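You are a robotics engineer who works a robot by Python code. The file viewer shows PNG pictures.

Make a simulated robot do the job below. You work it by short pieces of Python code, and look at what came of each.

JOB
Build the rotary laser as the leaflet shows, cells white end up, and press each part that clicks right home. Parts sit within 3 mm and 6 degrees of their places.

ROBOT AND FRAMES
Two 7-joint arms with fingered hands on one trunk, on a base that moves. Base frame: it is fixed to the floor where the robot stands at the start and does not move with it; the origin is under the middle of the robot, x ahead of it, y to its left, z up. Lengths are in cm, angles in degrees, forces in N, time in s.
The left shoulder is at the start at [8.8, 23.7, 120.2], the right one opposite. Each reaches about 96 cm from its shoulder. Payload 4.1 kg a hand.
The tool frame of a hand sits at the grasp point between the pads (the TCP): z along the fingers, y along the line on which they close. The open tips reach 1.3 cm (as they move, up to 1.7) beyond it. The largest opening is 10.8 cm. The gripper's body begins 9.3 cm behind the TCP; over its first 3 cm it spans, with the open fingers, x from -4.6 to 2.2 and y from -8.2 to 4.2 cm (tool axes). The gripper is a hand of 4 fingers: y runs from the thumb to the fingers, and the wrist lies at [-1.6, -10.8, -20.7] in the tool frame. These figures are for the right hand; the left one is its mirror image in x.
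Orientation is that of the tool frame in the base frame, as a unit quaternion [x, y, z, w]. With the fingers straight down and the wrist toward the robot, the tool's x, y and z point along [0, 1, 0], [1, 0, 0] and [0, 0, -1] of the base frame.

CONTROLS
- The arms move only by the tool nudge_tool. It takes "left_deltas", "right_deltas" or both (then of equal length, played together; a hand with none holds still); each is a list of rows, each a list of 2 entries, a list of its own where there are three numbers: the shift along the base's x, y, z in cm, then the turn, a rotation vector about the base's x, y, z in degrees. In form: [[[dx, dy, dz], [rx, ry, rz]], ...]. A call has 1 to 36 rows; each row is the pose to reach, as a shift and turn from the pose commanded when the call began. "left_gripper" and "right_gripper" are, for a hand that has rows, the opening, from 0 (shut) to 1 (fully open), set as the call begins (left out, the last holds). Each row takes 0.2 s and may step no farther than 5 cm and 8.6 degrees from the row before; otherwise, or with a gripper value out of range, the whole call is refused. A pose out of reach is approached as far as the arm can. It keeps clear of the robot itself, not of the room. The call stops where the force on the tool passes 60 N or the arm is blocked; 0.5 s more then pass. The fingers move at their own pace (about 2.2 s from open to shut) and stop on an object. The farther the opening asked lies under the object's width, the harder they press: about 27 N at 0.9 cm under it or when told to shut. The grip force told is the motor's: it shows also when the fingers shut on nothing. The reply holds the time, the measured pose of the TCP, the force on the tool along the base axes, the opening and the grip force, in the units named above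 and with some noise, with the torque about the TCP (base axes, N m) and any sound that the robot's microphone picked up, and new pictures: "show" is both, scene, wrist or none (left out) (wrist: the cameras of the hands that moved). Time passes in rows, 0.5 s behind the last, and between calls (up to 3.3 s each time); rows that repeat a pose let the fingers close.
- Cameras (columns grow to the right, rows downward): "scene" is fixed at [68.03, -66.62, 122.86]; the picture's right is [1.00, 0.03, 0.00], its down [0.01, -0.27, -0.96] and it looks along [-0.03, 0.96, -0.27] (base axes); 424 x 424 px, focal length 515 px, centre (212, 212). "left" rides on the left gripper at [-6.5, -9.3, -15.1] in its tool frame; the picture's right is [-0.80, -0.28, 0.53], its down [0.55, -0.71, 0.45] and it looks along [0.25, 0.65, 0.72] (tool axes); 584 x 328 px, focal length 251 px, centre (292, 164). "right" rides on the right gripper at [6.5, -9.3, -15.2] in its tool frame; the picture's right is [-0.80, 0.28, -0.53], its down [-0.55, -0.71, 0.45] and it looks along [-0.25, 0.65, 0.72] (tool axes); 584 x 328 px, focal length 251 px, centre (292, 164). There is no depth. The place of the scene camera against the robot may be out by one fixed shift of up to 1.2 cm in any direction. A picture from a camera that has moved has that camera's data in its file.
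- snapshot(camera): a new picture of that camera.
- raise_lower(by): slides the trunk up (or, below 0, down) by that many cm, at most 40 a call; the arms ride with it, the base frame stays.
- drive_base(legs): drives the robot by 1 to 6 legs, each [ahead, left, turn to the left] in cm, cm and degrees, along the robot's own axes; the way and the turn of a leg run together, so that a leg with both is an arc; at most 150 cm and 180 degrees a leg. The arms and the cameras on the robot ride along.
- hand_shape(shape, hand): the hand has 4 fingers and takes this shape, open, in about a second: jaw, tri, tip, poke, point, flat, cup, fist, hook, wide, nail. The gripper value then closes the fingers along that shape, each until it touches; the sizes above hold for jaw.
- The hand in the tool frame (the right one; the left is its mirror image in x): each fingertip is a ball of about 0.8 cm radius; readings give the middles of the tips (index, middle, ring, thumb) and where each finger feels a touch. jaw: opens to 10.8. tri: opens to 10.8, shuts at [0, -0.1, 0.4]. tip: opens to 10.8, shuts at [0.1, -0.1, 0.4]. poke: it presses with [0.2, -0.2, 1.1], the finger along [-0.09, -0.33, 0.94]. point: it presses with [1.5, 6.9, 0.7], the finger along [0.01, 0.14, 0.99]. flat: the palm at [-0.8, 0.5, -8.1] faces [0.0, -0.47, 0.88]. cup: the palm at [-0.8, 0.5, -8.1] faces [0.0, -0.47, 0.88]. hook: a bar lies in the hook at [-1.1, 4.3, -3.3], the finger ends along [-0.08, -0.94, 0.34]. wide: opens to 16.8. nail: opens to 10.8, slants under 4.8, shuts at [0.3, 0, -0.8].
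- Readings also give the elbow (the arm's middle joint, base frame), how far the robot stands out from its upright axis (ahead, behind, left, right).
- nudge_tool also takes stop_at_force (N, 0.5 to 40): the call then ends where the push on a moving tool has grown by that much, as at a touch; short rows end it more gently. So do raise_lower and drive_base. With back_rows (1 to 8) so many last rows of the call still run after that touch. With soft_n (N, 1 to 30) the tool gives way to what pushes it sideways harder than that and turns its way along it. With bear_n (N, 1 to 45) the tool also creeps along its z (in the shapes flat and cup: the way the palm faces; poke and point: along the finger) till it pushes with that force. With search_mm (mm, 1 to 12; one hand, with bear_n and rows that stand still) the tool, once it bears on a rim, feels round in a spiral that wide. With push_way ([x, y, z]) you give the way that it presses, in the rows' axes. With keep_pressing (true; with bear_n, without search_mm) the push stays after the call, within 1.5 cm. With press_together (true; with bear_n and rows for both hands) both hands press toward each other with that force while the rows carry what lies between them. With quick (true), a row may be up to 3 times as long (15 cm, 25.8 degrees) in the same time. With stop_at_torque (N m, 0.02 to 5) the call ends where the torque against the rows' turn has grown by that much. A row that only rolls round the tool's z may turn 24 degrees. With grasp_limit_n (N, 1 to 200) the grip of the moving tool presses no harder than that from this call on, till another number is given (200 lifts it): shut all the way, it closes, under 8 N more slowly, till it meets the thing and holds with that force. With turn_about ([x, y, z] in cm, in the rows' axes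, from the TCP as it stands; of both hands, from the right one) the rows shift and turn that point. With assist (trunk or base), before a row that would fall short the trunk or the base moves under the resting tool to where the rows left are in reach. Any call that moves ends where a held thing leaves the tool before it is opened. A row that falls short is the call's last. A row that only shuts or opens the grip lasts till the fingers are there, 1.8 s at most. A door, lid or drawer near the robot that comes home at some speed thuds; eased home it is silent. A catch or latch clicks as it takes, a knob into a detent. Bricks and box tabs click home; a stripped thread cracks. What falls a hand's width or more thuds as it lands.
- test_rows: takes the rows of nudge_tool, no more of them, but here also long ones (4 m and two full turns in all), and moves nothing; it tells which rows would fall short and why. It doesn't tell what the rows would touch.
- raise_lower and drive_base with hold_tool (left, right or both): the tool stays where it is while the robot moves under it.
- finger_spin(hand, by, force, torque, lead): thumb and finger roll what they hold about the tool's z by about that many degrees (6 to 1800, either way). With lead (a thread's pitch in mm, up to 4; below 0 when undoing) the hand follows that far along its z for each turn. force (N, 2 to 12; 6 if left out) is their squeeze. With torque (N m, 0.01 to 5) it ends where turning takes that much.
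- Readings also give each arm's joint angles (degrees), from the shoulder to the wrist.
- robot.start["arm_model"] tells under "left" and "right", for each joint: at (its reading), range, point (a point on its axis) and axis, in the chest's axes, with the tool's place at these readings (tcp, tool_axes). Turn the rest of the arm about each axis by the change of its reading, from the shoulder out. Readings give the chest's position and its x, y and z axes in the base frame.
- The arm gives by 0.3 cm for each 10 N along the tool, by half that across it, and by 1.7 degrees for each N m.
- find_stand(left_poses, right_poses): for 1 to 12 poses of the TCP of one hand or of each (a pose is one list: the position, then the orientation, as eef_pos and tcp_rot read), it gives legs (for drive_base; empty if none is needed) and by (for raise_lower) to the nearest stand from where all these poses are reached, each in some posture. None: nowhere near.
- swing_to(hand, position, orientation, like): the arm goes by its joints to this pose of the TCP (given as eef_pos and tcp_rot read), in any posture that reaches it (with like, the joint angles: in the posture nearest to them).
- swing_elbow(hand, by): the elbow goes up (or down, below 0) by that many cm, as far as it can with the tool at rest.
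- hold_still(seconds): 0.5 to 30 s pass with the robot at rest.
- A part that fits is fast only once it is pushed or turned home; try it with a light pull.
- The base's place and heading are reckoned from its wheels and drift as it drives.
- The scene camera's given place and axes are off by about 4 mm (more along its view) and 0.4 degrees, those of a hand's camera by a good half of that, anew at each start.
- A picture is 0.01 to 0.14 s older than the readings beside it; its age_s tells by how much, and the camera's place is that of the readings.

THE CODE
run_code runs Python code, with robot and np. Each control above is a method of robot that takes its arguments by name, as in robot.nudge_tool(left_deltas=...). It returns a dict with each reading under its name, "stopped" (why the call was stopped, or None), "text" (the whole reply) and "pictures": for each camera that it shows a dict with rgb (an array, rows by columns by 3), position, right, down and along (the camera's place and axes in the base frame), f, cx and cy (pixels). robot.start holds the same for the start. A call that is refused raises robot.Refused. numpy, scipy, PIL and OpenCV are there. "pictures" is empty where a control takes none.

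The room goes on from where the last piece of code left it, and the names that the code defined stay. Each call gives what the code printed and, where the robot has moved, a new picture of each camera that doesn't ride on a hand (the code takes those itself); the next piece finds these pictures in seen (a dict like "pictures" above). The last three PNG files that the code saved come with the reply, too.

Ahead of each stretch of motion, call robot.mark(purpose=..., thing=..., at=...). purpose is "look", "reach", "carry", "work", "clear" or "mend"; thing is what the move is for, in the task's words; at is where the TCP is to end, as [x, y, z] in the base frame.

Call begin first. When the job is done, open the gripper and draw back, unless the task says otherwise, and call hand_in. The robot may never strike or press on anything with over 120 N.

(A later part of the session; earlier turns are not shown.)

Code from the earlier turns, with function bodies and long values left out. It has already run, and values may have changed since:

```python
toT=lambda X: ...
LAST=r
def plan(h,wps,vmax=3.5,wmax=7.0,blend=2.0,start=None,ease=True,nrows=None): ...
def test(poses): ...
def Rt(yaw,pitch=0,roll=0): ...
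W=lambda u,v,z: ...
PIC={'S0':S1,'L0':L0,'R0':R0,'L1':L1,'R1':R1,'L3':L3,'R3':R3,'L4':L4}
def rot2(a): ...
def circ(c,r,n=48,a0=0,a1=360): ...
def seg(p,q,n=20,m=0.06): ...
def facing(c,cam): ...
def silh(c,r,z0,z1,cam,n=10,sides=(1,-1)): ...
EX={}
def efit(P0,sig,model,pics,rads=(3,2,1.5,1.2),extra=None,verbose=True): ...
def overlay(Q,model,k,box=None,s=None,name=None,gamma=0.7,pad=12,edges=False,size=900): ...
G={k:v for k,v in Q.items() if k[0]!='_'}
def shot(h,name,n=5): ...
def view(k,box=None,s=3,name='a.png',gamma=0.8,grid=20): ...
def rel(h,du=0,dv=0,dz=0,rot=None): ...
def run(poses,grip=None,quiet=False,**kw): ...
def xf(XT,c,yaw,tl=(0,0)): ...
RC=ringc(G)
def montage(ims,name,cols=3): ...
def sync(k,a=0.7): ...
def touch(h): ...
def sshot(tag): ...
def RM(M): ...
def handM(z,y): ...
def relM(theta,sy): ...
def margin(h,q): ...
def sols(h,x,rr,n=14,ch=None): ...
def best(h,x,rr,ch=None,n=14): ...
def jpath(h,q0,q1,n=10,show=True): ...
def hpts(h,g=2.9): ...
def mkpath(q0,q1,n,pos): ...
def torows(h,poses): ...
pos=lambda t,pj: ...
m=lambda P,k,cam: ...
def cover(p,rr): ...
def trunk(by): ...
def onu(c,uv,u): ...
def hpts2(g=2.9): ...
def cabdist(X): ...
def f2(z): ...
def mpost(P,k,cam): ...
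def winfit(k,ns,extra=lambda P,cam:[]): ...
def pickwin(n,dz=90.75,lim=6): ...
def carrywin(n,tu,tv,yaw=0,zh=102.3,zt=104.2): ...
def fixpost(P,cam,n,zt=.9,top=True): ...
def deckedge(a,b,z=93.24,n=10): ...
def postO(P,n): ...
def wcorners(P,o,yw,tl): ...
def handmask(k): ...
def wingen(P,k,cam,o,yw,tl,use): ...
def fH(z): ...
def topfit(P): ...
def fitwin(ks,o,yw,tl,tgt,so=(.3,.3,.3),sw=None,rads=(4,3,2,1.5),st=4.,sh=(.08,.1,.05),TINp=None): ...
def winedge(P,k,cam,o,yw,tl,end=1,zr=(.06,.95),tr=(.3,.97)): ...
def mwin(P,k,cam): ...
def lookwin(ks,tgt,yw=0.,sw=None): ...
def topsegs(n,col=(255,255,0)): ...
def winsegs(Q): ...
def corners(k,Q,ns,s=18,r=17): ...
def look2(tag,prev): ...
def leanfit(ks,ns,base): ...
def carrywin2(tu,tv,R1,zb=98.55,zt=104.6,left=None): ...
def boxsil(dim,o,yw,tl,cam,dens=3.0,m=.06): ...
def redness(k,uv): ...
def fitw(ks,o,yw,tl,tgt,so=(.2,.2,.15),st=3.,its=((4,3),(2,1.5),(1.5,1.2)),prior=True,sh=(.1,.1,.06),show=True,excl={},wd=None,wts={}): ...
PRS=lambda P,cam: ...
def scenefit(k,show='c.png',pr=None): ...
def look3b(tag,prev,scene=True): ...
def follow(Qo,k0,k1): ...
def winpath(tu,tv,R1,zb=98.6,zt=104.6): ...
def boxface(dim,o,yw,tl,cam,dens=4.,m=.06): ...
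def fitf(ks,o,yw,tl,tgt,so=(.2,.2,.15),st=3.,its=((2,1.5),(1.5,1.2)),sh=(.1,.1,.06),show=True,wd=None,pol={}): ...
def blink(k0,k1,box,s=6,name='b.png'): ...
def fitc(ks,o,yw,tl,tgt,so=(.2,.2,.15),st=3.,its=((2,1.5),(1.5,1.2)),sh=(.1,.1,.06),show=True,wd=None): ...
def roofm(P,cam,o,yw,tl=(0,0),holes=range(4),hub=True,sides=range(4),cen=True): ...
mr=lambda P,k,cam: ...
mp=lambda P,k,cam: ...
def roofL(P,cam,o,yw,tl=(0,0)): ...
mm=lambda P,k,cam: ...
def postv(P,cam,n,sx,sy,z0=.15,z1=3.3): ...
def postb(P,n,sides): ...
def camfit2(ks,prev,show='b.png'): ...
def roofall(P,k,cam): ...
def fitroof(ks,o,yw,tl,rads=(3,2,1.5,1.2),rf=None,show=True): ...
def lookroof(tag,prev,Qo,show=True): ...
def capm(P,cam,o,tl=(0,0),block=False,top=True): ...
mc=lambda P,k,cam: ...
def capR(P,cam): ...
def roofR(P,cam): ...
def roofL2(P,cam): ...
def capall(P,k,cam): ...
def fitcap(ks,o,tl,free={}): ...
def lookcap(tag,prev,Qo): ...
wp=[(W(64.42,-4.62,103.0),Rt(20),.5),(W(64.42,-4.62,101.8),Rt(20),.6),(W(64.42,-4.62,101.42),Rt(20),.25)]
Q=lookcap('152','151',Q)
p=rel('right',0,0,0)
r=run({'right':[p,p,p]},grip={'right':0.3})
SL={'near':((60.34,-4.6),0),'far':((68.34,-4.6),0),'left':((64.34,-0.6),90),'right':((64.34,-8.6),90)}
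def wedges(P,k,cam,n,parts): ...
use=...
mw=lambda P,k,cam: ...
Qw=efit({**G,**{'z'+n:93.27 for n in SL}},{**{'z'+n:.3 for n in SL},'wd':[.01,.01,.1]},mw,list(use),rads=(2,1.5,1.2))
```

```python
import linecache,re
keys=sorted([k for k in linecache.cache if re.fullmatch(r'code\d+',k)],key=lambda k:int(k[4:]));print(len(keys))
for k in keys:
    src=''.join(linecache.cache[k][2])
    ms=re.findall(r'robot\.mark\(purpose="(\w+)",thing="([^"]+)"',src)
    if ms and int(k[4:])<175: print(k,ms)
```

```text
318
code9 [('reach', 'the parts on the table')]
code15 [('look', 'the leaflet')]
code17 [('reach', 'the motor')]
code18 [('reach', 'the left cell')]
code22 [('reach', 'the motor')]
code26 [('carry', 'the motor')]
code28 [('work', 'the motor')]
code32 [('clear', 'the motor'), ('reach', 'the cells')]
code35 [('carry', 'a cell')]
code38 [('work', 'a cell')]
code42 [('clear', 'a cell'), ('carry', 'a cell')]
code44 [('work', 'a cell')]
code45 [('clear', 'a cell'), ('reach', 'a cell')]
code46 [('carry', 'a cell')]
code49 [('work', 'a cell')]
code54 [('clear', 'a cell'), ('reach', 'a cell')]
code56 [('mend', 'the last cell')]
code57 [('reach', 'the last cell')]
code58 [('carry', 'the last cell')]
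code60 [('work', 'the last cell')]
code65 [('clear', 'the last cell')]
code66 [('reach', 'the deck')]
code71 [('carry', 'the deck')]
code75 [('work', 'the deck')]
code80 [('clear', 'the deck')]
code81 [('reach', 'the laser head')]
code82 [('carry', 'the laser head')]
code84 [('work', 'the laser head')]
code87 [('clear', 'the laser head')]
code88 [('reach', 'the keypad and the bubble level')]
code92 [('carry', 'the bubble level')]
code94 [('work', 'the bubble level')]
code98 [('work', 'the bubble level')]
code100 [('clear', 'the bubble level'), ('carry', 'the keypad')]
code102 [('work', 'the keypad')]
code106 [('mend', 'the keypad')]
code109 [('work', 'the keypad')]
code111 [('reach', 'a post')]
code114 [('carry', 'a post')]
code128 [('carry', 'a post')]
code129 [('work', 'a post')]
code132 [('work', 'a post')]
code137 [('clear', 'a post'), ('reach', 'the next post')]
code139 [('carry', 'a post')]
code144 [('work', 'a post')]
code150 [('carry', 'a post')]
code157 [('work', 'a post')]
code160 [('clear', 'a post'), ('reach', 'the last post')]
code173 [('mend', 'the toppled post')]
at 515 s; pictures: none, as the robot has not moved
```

```python
for k in ['R7','R8','L11','L12','R17','R22','R23','L23','L28','L29','L30','L33','L34','L35','L36']:
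    if k in PIC and PIC[k].get('read'):
        rd=PIC[k]['read'];print(k,rd['t'],'R',toT(rd['right_eef_pos']).round(2),rd['right_force'],rd.get('right_mean force'),'L',toT(rd['left_eef_pos']).round(2),rd['left_force'],rd.get('left_mean force'),[l[:160] for l in rd['text'].split('\n') if not re.match(r'(t:|left|right|trunk|robot|stands|chest)',l)])
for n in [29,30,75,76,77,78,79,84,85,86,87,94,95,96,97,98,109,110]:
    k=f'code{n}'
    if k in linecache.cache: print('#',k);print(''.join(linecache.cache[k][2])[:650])
```

```text
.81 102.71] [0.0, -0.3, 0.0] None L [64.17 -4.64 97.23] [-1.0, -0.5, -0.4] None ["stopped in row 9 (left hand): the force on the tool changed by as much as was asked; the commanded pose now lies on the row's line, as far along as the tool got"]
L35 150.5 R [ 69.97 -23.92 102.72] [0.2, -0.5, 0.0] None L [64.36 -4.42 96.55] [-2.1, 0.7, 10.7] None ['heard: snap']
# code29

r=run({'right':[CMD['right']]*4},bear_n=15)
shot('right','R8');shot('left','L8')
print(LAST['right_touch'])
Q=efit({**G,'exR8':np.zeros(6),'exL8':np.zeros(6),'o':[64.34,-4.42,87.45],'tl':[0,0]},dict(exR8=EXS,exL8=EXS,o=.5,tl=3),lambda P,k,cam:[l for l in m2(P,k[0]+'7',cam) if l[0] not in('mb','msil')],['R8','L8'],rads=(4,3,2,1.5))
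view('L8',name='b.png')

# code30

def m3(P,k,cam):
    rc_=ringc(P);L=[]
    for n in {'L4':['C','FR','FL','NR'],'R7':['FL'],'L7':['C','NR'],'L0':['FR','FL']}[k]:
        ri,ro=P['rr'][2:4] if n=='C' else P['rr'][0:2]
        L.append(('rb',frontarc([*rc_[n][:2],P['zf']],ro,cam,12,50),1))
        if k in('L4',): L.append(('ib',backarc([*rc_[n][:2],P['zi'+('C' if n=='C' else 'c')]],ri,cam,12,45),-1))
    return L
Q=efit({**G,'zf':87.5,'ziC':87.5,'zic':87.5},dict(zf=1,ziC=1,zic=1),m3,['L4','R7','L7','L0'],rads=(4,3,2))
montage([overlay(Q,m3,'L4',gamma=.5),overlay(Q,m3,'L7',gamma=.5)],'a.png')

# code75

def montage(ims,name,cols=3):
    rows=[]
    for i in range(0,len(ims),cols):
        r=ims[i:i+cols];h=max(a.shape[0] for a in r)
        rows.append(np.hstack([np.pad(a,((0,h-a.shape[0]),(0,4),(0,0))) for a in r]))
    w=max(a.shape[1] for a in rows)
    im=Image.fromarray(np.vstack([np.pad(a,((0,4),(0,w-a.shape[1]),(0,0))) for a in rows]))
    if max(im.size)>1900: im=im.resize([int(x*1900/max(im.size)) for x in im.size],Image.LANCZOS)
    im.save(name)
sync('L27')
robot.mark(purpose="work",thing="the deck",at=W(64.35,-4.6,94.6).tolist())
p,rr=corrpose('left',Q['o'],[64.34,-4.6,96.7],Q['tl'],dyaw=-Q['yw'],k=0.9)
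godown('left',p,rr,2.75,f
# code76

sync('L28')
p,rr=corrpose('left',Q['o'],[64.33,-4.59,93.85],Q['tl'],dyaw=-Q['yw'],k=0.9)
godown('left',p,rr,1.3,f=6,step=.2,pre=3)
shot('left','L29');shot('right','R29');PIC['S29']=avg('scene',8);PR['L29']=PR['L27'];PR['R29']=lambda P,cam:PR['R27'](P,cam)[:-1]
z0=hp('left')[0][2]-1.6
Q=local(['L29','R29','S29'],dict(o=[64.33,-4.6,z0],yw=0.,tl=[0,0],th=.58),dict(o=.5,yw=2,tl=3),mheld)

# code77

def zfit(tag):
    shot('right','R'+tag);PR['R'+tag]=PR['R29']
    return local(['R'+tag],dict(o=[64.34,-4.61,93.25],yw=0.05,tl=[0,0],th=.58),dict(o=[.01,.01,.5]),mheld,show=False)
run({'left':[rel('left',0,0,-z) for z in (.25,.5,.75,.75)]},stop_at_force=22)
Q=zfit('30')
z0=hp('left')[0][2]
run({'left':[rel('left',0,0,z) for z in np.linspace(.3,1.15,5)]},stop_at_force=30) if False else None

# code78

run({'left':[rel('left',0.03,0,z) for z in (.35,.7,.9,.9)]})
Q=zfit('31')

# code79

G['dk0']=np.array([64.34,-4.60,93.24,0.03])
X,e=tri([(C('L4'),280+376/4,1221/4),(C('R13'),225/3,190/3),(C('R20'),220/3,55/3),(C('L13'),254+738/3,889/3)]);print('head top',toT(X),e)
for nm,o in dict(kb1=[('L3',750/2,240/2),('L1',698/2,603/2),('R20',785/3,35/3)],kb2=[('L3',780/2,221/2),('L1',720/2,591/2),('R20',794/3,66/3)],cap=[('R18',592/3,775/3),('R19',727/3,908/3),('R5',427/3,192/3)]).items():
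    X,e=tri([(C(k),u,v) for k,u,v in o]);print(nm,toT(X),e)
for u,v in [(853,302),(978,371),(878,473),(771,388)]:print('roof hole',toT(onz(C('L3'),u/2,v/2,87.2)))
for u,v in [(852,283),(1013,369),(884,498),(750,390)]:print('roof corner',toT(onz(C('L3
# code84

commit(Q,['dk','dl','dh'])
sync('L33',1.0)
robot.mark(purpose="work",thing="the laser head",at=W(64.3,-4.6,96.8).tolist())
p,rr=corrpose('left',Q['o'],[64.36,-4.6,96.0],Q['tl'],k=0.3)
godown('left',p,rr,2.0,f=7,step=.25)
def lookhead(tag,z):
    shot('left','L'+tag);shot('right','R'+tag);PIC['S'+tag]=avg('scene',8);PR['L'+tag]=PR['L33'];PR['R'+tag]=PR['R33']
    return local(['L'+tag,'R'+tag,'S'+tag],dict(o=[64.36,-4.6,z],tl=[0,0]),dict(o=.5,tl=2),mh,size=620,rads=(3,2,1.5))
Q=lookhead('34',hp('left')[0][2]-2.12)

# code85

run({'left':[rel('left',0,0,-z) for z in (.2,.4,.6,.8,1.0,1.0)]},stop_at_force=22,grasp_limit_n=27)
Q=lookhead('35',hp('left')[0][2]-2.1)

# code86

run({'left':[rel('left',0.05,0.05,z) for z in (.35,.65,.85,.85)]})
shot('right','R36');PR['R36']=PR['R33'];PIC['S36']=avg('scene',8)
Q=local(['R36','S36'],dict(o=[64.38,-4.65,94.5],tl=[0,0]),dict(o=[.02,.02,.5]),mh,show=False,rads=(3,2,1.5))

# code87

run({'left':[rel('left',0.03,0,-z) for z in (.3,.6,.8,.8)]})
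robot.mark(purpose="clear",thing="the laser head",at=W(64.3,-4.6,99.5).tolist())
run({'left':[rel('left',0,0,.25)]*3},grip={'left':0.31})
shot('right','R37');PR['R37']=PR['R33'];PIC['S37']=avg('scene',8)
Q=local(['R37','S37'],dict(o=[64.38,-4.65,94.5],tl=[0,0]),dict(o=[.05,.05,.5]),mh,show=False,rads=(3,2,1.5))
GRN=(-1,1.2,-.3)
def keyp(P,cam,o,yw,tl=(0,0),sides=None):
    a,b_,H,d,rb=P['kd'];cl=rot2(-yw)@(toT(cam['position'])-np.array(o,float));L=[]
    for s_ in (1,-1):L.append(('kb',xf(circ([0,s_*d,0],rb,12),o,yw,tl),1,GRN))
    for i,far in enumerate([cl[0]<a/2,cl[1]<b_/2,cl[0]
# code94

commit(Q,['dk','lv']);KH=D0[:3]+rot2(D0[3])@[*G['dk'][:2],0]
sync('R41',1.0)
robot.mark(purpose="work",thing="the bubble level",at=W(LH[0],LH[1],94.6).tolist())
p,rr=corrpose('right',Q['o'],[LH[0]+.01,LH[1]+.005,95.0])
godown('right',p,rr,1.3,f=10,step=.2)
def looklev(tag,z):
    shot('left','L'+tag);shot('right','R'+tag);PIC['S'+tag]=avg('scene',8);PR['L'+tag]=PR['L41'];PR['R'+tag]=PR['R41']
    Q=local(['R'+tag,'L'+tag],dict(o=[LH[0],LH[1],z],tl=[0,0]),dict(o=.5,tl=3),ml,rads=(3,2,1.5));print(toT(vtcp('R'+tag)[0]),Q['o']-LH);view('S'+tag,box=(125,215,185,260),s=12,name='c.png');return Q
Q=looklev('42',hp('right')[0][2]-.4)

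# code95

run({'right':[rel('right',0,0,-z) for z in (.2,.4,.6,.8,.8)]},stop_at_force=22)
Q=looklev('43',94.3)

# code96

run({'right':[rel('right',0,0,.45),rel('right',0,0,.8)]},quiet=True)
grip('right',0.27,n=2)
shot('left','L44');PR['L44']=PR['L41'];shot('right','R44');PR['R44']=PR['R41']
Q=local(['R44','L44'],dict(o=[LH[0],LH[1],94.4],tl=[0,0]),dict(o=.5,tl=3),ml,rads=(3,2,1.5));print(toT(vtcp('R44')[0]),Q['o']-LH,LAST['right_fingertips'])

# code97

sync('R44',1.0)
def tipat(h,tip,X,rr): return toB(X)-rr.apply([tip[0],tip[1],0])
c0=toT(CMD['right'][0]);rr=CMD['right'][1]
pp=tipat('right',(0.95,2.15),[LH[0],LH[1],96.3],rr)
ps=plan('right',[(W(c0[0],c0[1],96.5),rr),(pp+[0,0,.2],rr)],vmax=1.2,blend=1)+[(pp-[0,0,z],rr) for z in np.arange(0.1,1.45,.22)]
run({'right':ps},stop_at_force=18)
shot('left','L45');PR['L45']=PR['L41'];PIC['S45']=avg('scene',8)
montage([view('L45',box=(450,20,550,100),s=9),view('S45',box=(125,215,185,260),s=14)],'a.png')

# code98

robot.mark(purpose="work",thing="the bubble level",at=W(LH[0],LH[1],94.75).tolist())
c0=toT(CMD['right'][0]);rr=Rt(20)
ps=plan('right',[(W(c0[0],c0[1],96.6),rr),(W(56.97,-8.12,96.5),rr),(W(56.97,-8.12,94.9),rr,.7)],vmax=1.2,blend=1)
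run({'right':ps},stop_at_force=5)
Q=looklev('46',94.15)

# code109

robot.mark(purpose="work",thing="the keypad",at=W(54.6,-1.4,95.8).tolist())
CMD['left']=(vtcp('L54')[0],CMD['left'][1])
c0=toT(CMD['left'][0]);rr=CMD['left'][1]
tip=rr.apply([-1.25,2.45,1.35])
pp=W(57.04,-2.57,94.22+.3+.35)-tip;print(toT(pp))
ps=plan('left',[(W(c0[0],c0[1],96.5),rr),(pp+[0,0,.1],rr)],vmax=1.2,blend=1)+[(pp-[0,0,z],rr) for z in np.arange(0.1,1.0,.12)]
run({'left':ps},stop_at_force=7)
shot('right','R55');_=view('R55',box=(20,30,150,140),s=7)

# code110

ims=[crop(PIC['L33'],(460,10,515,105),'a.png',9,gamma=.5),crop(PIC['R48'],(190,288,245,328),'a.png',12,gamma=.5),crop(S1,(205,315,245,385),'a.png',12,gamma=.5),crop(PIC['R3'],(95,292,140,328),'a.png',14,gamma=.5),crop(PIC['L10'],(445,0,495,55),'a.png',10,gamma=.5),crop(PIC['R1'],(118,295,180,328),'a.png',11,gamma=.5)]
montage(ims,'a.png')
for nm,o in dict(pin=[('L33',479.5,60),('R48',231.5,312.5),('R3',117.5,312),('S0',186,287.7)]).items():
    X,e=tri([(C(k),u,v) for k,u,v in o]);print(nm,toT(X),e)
at 515 s; pictures: none, as the robot has not moved
```

```python
for k in ['R7','R8','R9','L11','L12','R13','R14','R16','R17','R18','R22','R23','L28','L29','R30','L34','L35','R42','R43','L45','R55']:
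    if k in PIC and PIC[k].get('read'):
        rd=PIC[k]['read'];print(k,rd['t'],'R',toT(rd['right_eef_pos']).round(2),rd['right_force'][2],rd.get('right_mean force'),'L',toT(rd['left_eef_pos']).round(2),rd['left_force'][2],rd.get('left_mean force'),[l[:110] for l in rd['text'].split('\n') if not re.match(r'(t:|left|right|trunk|robot|stands|chest)',l)])
ks=['L17','L21','L22','R22','R23','L23','R24','L24']
montage([view(k,s=2,gamma=.55,name='t.png') for k in ks if k in PIC],'a.png',cols=3);print([k for k in ks if k in PIC])
```

```text
R7 28.6 R [64.19 -4.48 93.71] -1.4 None L [ 69.85  13.95 100.99] -0.3 None []
R8 32.5 R [64.32 -4.58 91.33] 14.1 [0.43, -1.1, 10.13] L [ 69.89  13.97 101.03] -1.3 [-0.11, 0.02, 0.04] []
R9 40.1 R [ 81.48 -22.9   94.06] -1.1 None L [76.42  7.3  94.21] -0.3 None []
L11 48.2 R [ 66.74 -17.09 100.22] -0.5 None L [58.83 -1.45 93.12] -0.8 None ['stopped in row 5 (left hand): the force on the tool changed by as much as was asked; the commanded pose now li']
L12 51.7 R [ 66.71 -17.1  100.2 ] -0.7 [0.21, 0.07, -0.7] L [58.82 -1.38 91.4 ] 10.9 [-0.51, 0.19, 9.59] []
R13 56.2 R [58.71 -7.41 94.19] -0.5 None L [ 68.05  13.2  101.93] 0.8 None []
R14 64.2 R [ 78.42 -38.34  93.79] 0.3 None L [ 68.08  13.08 101.97] -0.6 None []
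R16 73.4 R [69.62 -1.59 93.45] -1.1 None L [ 68.11  13.22 101.89] 0.0 None ['stopped in row 6 (right hand): the force on the tool changed by as much as was asked; the commanded pose now l']
R17 75.1 R [69.58 -1.6  92.87] 0.7 None L [ 68.09  13.23 101.9 ] 0.4 None ['stopped in row 5 (right hand): the force on the tool changed by as much as was asked; the commanded pose now l']
R18 81.4 R [ 90.16 -17.01  93.54] 3.7 None L [ 67.92  13.24 102.02] -0.3 None []
R22 94.0 R [69.53 -7.49 93.5 ] -1.1 None L [ 68.    13.17 101.87] -0.1 None ['stopped in row 4 (right hand): the force on the tool changed by as much as was asked; the commanded pose now l']
R23 118.0 R [ 69.85 -23.93 102.63] 0.3 None L [86.57  0.75 92.1 ] -0.2 None []
L28 129.9 R [ 69.84 -23.97 102.62] 0.0 None L [64.31 -4.38 95.5 ] -0.9 None []
L29 132.3 R [ 69.88 -23.98 102.6 ] -0.1 None L [64.2  -4.62 94.87] -2.5 None ['heard: snap', 'stopped in row 10 (left hand): the force on the tool changed by as much as was asked; the commanded pose now l']
R30 133.7 R [ 69.93 -23.96 102.7 ] -0.5 None L [64.34 -4.6  94.67] 16.9 None []
L34 148.8 R [ 69.98 -23.81 102.71] 0.0 None L [64.17 -4.64 97.23] -0.4 None ['stopped in row 9 (left hand): the force on the tool changed by as much as was asked; the commanded pose now li']
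L35 150.5 R [ 69.97 -23.92 102.72] 0.0 None L [64.36 -4.42 96.55] 10.7 None ['heard: snap']
R42 167.0 R [56.95 -8.18 94.84] 0.1 None L [ 64.87  12.27 101.04] -0.1 None ['stopped in row 9 (right hand): the force on the tool changed by as much as was asked; the commanded pose now l']
R43 168.5 R [56.95 -8.19 94.8 ] 20.7 None L [ 64.87  12.22 101.08] 0.1 None []
L45 174.8 R [55.25 -9.53 95.86] 3.7 None L [ 64.88  12.33 101.05] 0.2 None ['heard: snap, pop', 'stopped in row 12 (right hand): the force on the tool changed by as much as was asked; the commanded pose now ']
R55 200.8 R [ 61.94 -21.06 100.95] 0.4 None L [54.54 -1.1  95.81] 2.5 None ['heard: snap', 'stopped in row 12 (left hand): the force on the tool changed by as much as was asked; the commanded pose now l']
['L17', 'L21', 'L22', 'R22', 'R23', 'L23', 'L24']
at 515 s; pictures: t.png, a.png
```

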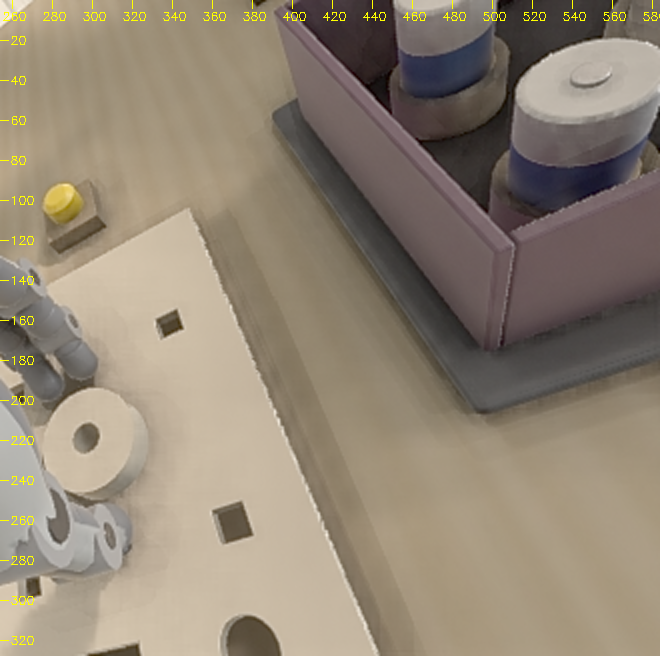

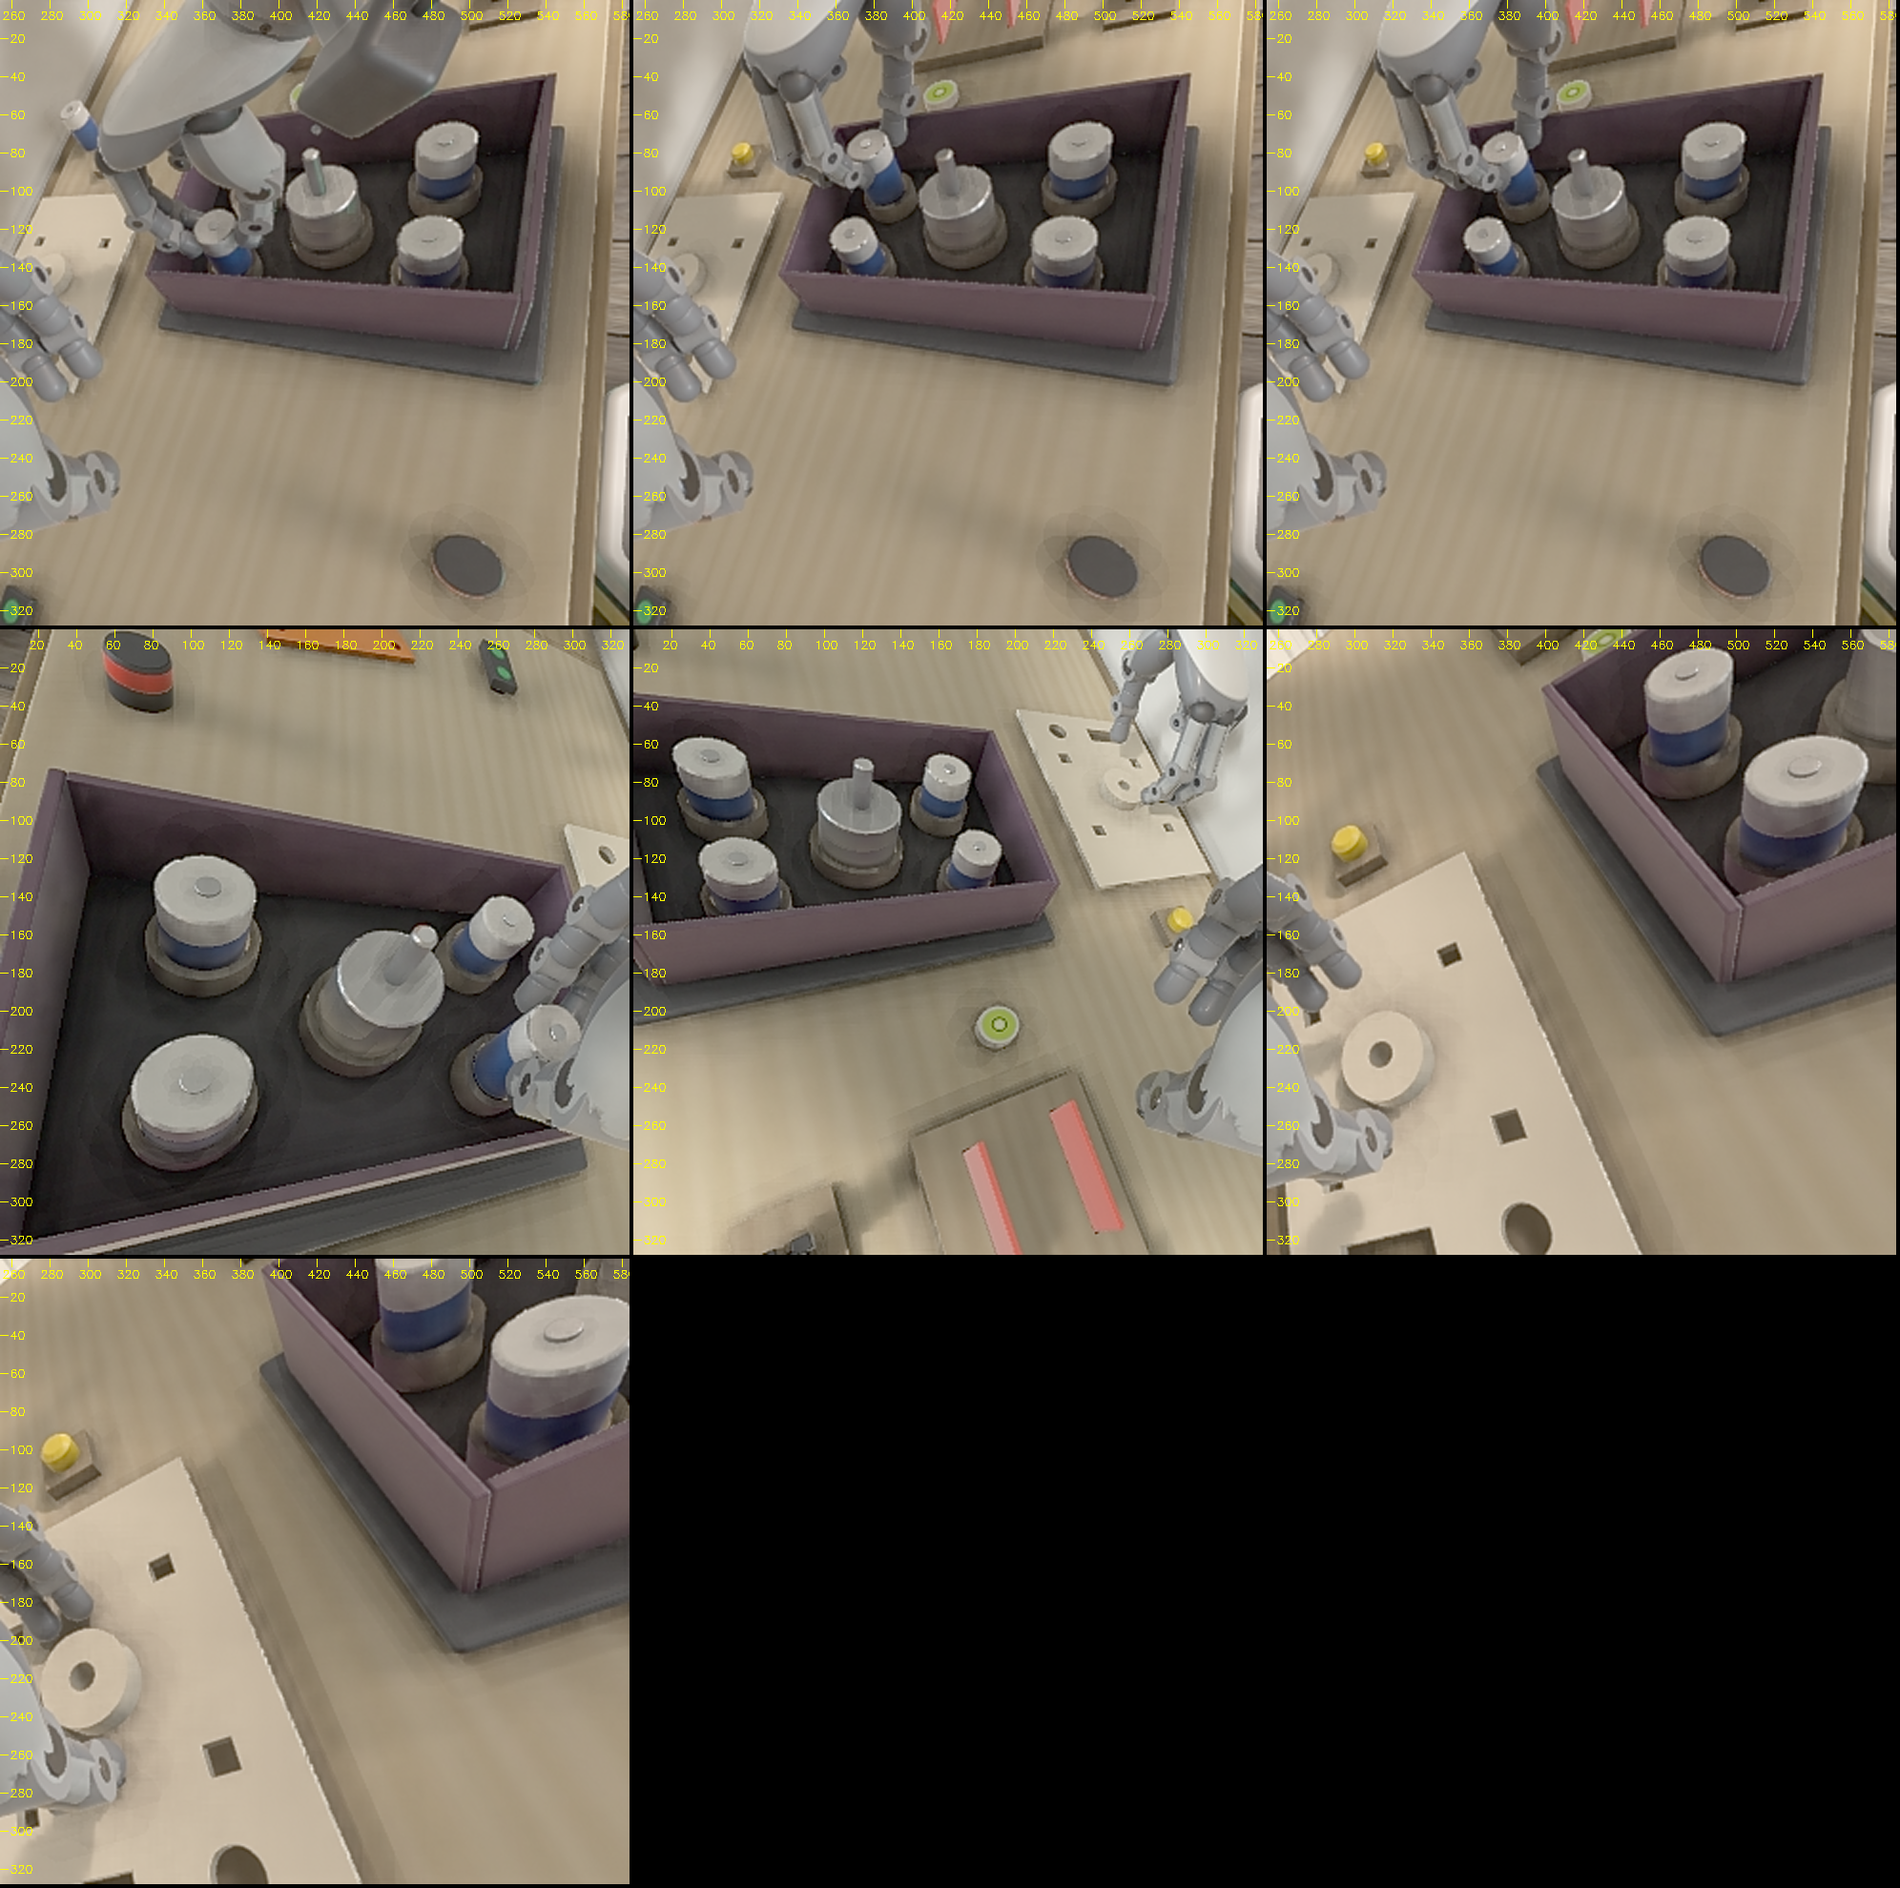

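```python
print({k:np.round(v,2) for k,v in RC.items()})
def cellf(P,cam,xy,dz,bottom=False,band=True):
    r_=P['cr'][0];o=np.array([xy[0],xy[1],86.72+dz]);L=[]
    an=facing([o[0],o[1],0],cam)[0]
    if band:L.append(('cw',circ(o+[0,0,P['cr'][1]],r_,12,an-55,an+55),1,(1,0,0)))
    L.append(('ct',circ(o+[0,0,P['cr'][2]],r_,12,an+115,an+245),1))
    L.append(('cs',silh(o,r_,o[2]+3.3,o[2]+4.6,cam,4),1))
    if bottom:L.append(('cb',circ(o,r_,12,an-60,an+60),1,(-1,0,.5)))
    return L
def motf(P,cam,xy,dz,bottom=False):
    r_=P['mr'][0];o=np.array([xy[0],xy[1],86.72+dz]);an=facing([o[0],o[1],0],cam)[0]
    L=[('mt',circ(o+[0,0,P['mr'][1]],r_,24),0),('ms',silh(o,.4,o[2]+P['mr'][1]+1,o[2]+P['mr'][2]-.2,cam,4),0),('mu',circ(o+[0,0,P['mr'][2]],.4,8,an+100,an+260),0)]
    return L
tab={'R3':['cA','cB','cC','mot'],'R5':['cB','cC'],'S0':['cA','cC','mot'],'L0':['cA','cB','cC','mot'],'L4':['cD'],'L3':['cD'],'L7':['cD'],'L9':['cD'],'R9':['cB'],'R14':['cA'],'R1':['cB','cC','cD','mot']}
inp={'R22':['NL','NR','FL','C'],'R23':['NL','NR','FL','FR','C'],'L22':['NL','NR','FL','C'],'L17':['NL','NR','C'],'L23':['FL','FR']}
def ringf(P,cam,n):
    ro=P['rr'][3] if n=='C' else P['rr'][1];c=RC[n];an=facing([c[0],c[1],0],cam)[0]
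    return [('ro',circ([c[0],c[1],P['zfl']],ro,10,an-45,an+45),1)]
def mall(P,k,cam):
    L=[]
    for n in tab.get(k,[]): L+=motf(P,cam,P[n],0) if n=='mot' else cellf(P,cam,P[n],0,True)
    for n in inp.get(k,[]):
        L+=motf(P,cam,P['p'+n][:2],P['p'+n][2]) if n=='C' else cellf(P,cam,P['p'+n][:2],P['p'+n][2])
        if (k,n) in [('R22','NL'),('R22','C'),('R22','FL'),('R23','NL'),('R23','C'),('R23','FL'),('L22','NR'),('L22','C'),('L17','NR'),('L17','C'),('L23','FR')]: L+=ringf(P,cam,n)
    return L
kk=list(tab)+list(inp)
P0={**G,'cr':np.array([1.25,3.2,4.74]),'mr':np.array([1.89,4.82,8.08]),'zfl':87.51,**{'p'+n:np.array([*RC[n][:2],.82]) for n in RC},**{'ex'+k:EX.get(k,np.zeros(6)).copy() for k in kk}}
sg={'cr':[.05,.15,.15],'mr':[.05,.15,.15],'zfl':.2,**{'p'+n:[.04,.04,.3] for n in RC},**{n:.1 for n in['cA','cB','cC','cD','mot']},**{'ex'+k:[.04]*3+[.06]*3 for k in kk if k[0]!='S'}}
Qc=efit(P0,sg,mall,kk,rads=(2.5,2,1.5,1.2),verbose=False)
print({k:np.round(Qc[k],2) for k in ['cr','mr','zfl']+['p'+n for n in RC]})
montage([overlay(Qc,mall,k,size=600,pad=8,gamma=.55) for k in ['R3','R9','L9','R22','R23','L22']],'a.png')
```

```text
{'C': array([64.35, -4.61, 89.03]), 'FR': array([69.86, -7.61, 89.03]), 'FL': array([69.86, -1.6 , 89.03]), 'NR': array([58.84, -7.61, 89.03]), 'NL': array([58.84, -1.6 , 89.03])}
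{'cr': array([1.3 , 3.13, 4.61]), 'mr': array([1.9 , 4.8 , 7.97]), 'zfl': np.float64(87.52), 'pC': array([64.37, -4.58,  0.82]), 'pFR': array([69.83, -7.65,  0.89]), 'pFL': array([69.88, -1.63,  0.88]), 'pNR': array([58.84, -7.64,  0.86]), 'pNL': array([58.8 , -1.54,  0.86])}
at 515 s; pictures: a.png
```

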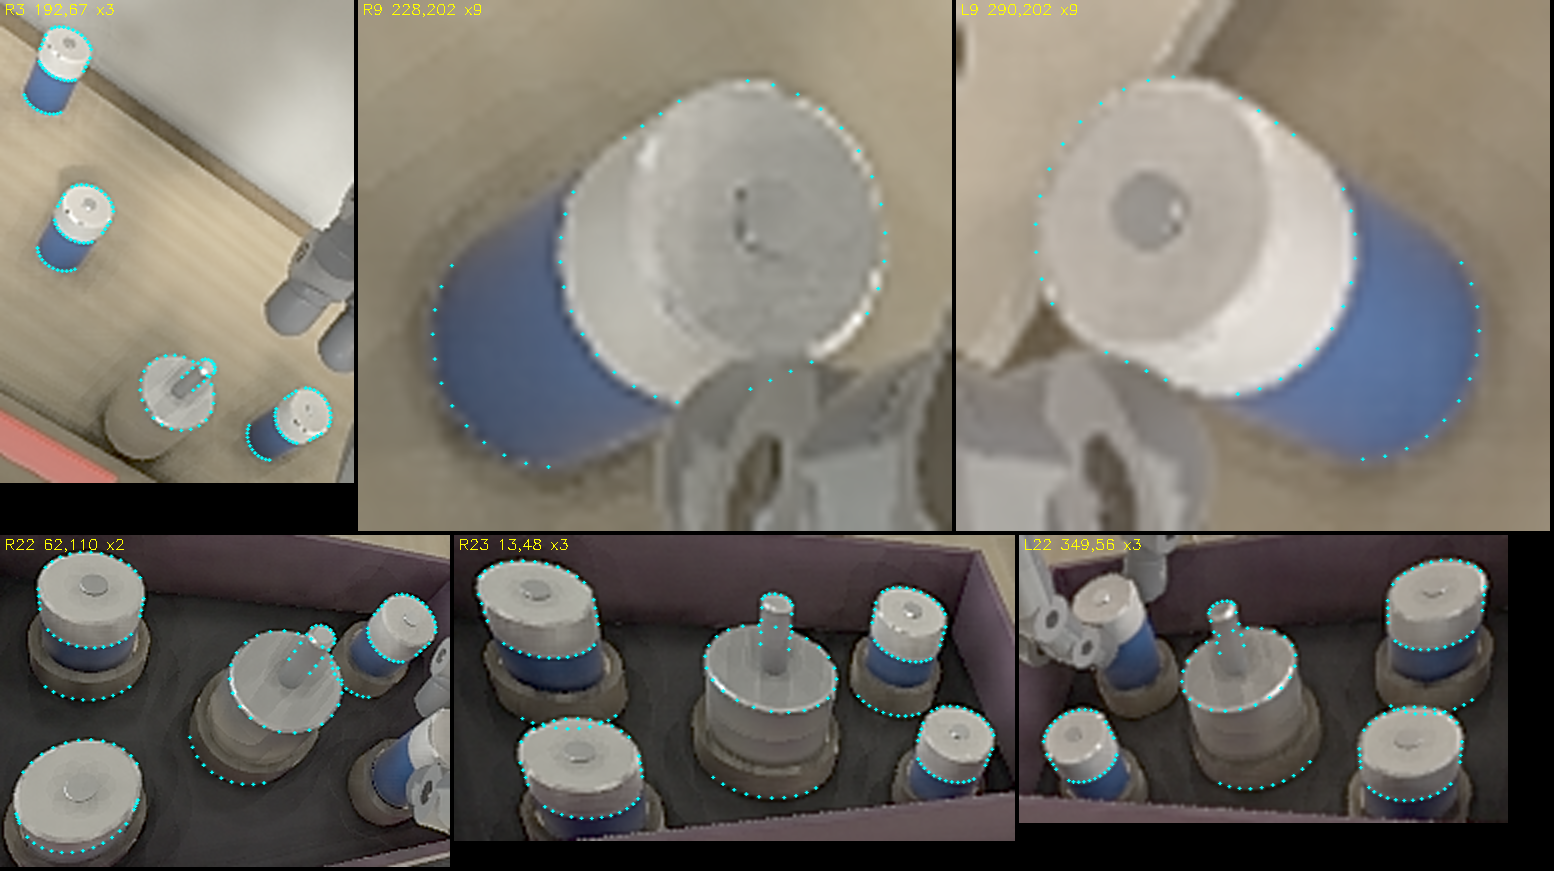

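```python
robot.mark(purpose="clear",thing="the finished rotary laser",at=W(64,-21,112).tolist())
pr=plan('right',[(*rel('right',0,0,4),1.6),(W(64,-21,112),Rt(45),3.5)],blend=2)
pl=plan('left',[(W(67,17,112),Rt(-50))],nrows=len(pr))
t=test({'right':pr,'left':pl});assert 'every row' in t['text']
r=run({'right':pr,'left':pl},grip={'right':1.0,'left':1.0})
shot('right','R153');shot('left','L153');sshot('153')
view('R153',(0,0,584,328),s=3,name='a.png');view('L153',(0,0,584,328),s=3,name='b.png');view('S153',(70,90,370,410),s=4,name='c.png')
```

```text
10 rows: every row is in reach
left fingertips at the last pose, as now bent (base frame): [[56.5, 40.6, 111.4], [57.4, 42.4, 111.4], [54.8, 45.6, 117.9], [51.8, 44.4, 111.6]]
right fingertips at the last pose, as now bent (base frame): [[66.8, 9.4, 111.7], [68.6, 8.7, 111.7], [69.1, 5.1, 118.1], [66.2, 4.4, 111.8]]
t=518.0 right T[ 63.72 -21.1  112.14] cmd[ 64. -21. 112.] yaw 44.8 z[-0. -0. -1.] F[0.21 0.23 0.4 ] tq[-0.    0.02  0.01] gap 10.61 gf 0.0 q[97, 69, -114, 142, 33, -39, 76] el[ 50. -60. 147.]
t=518.0 left T[ 67.23  17.07 111.68] cmd[ 67.  17. 112.] yaw -50.1 z[-0. -0. -1.] F[-0.23  0.21  1.2 ] tq[ 0.01 -0.02  0.04] gap 10.56 gf 0.1 q[22, 64, -15, 134, 74, -75, 6] el[ 36.  47. 121.]
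at 518 s; pictures: scene, a.png, b.png, c.png
```

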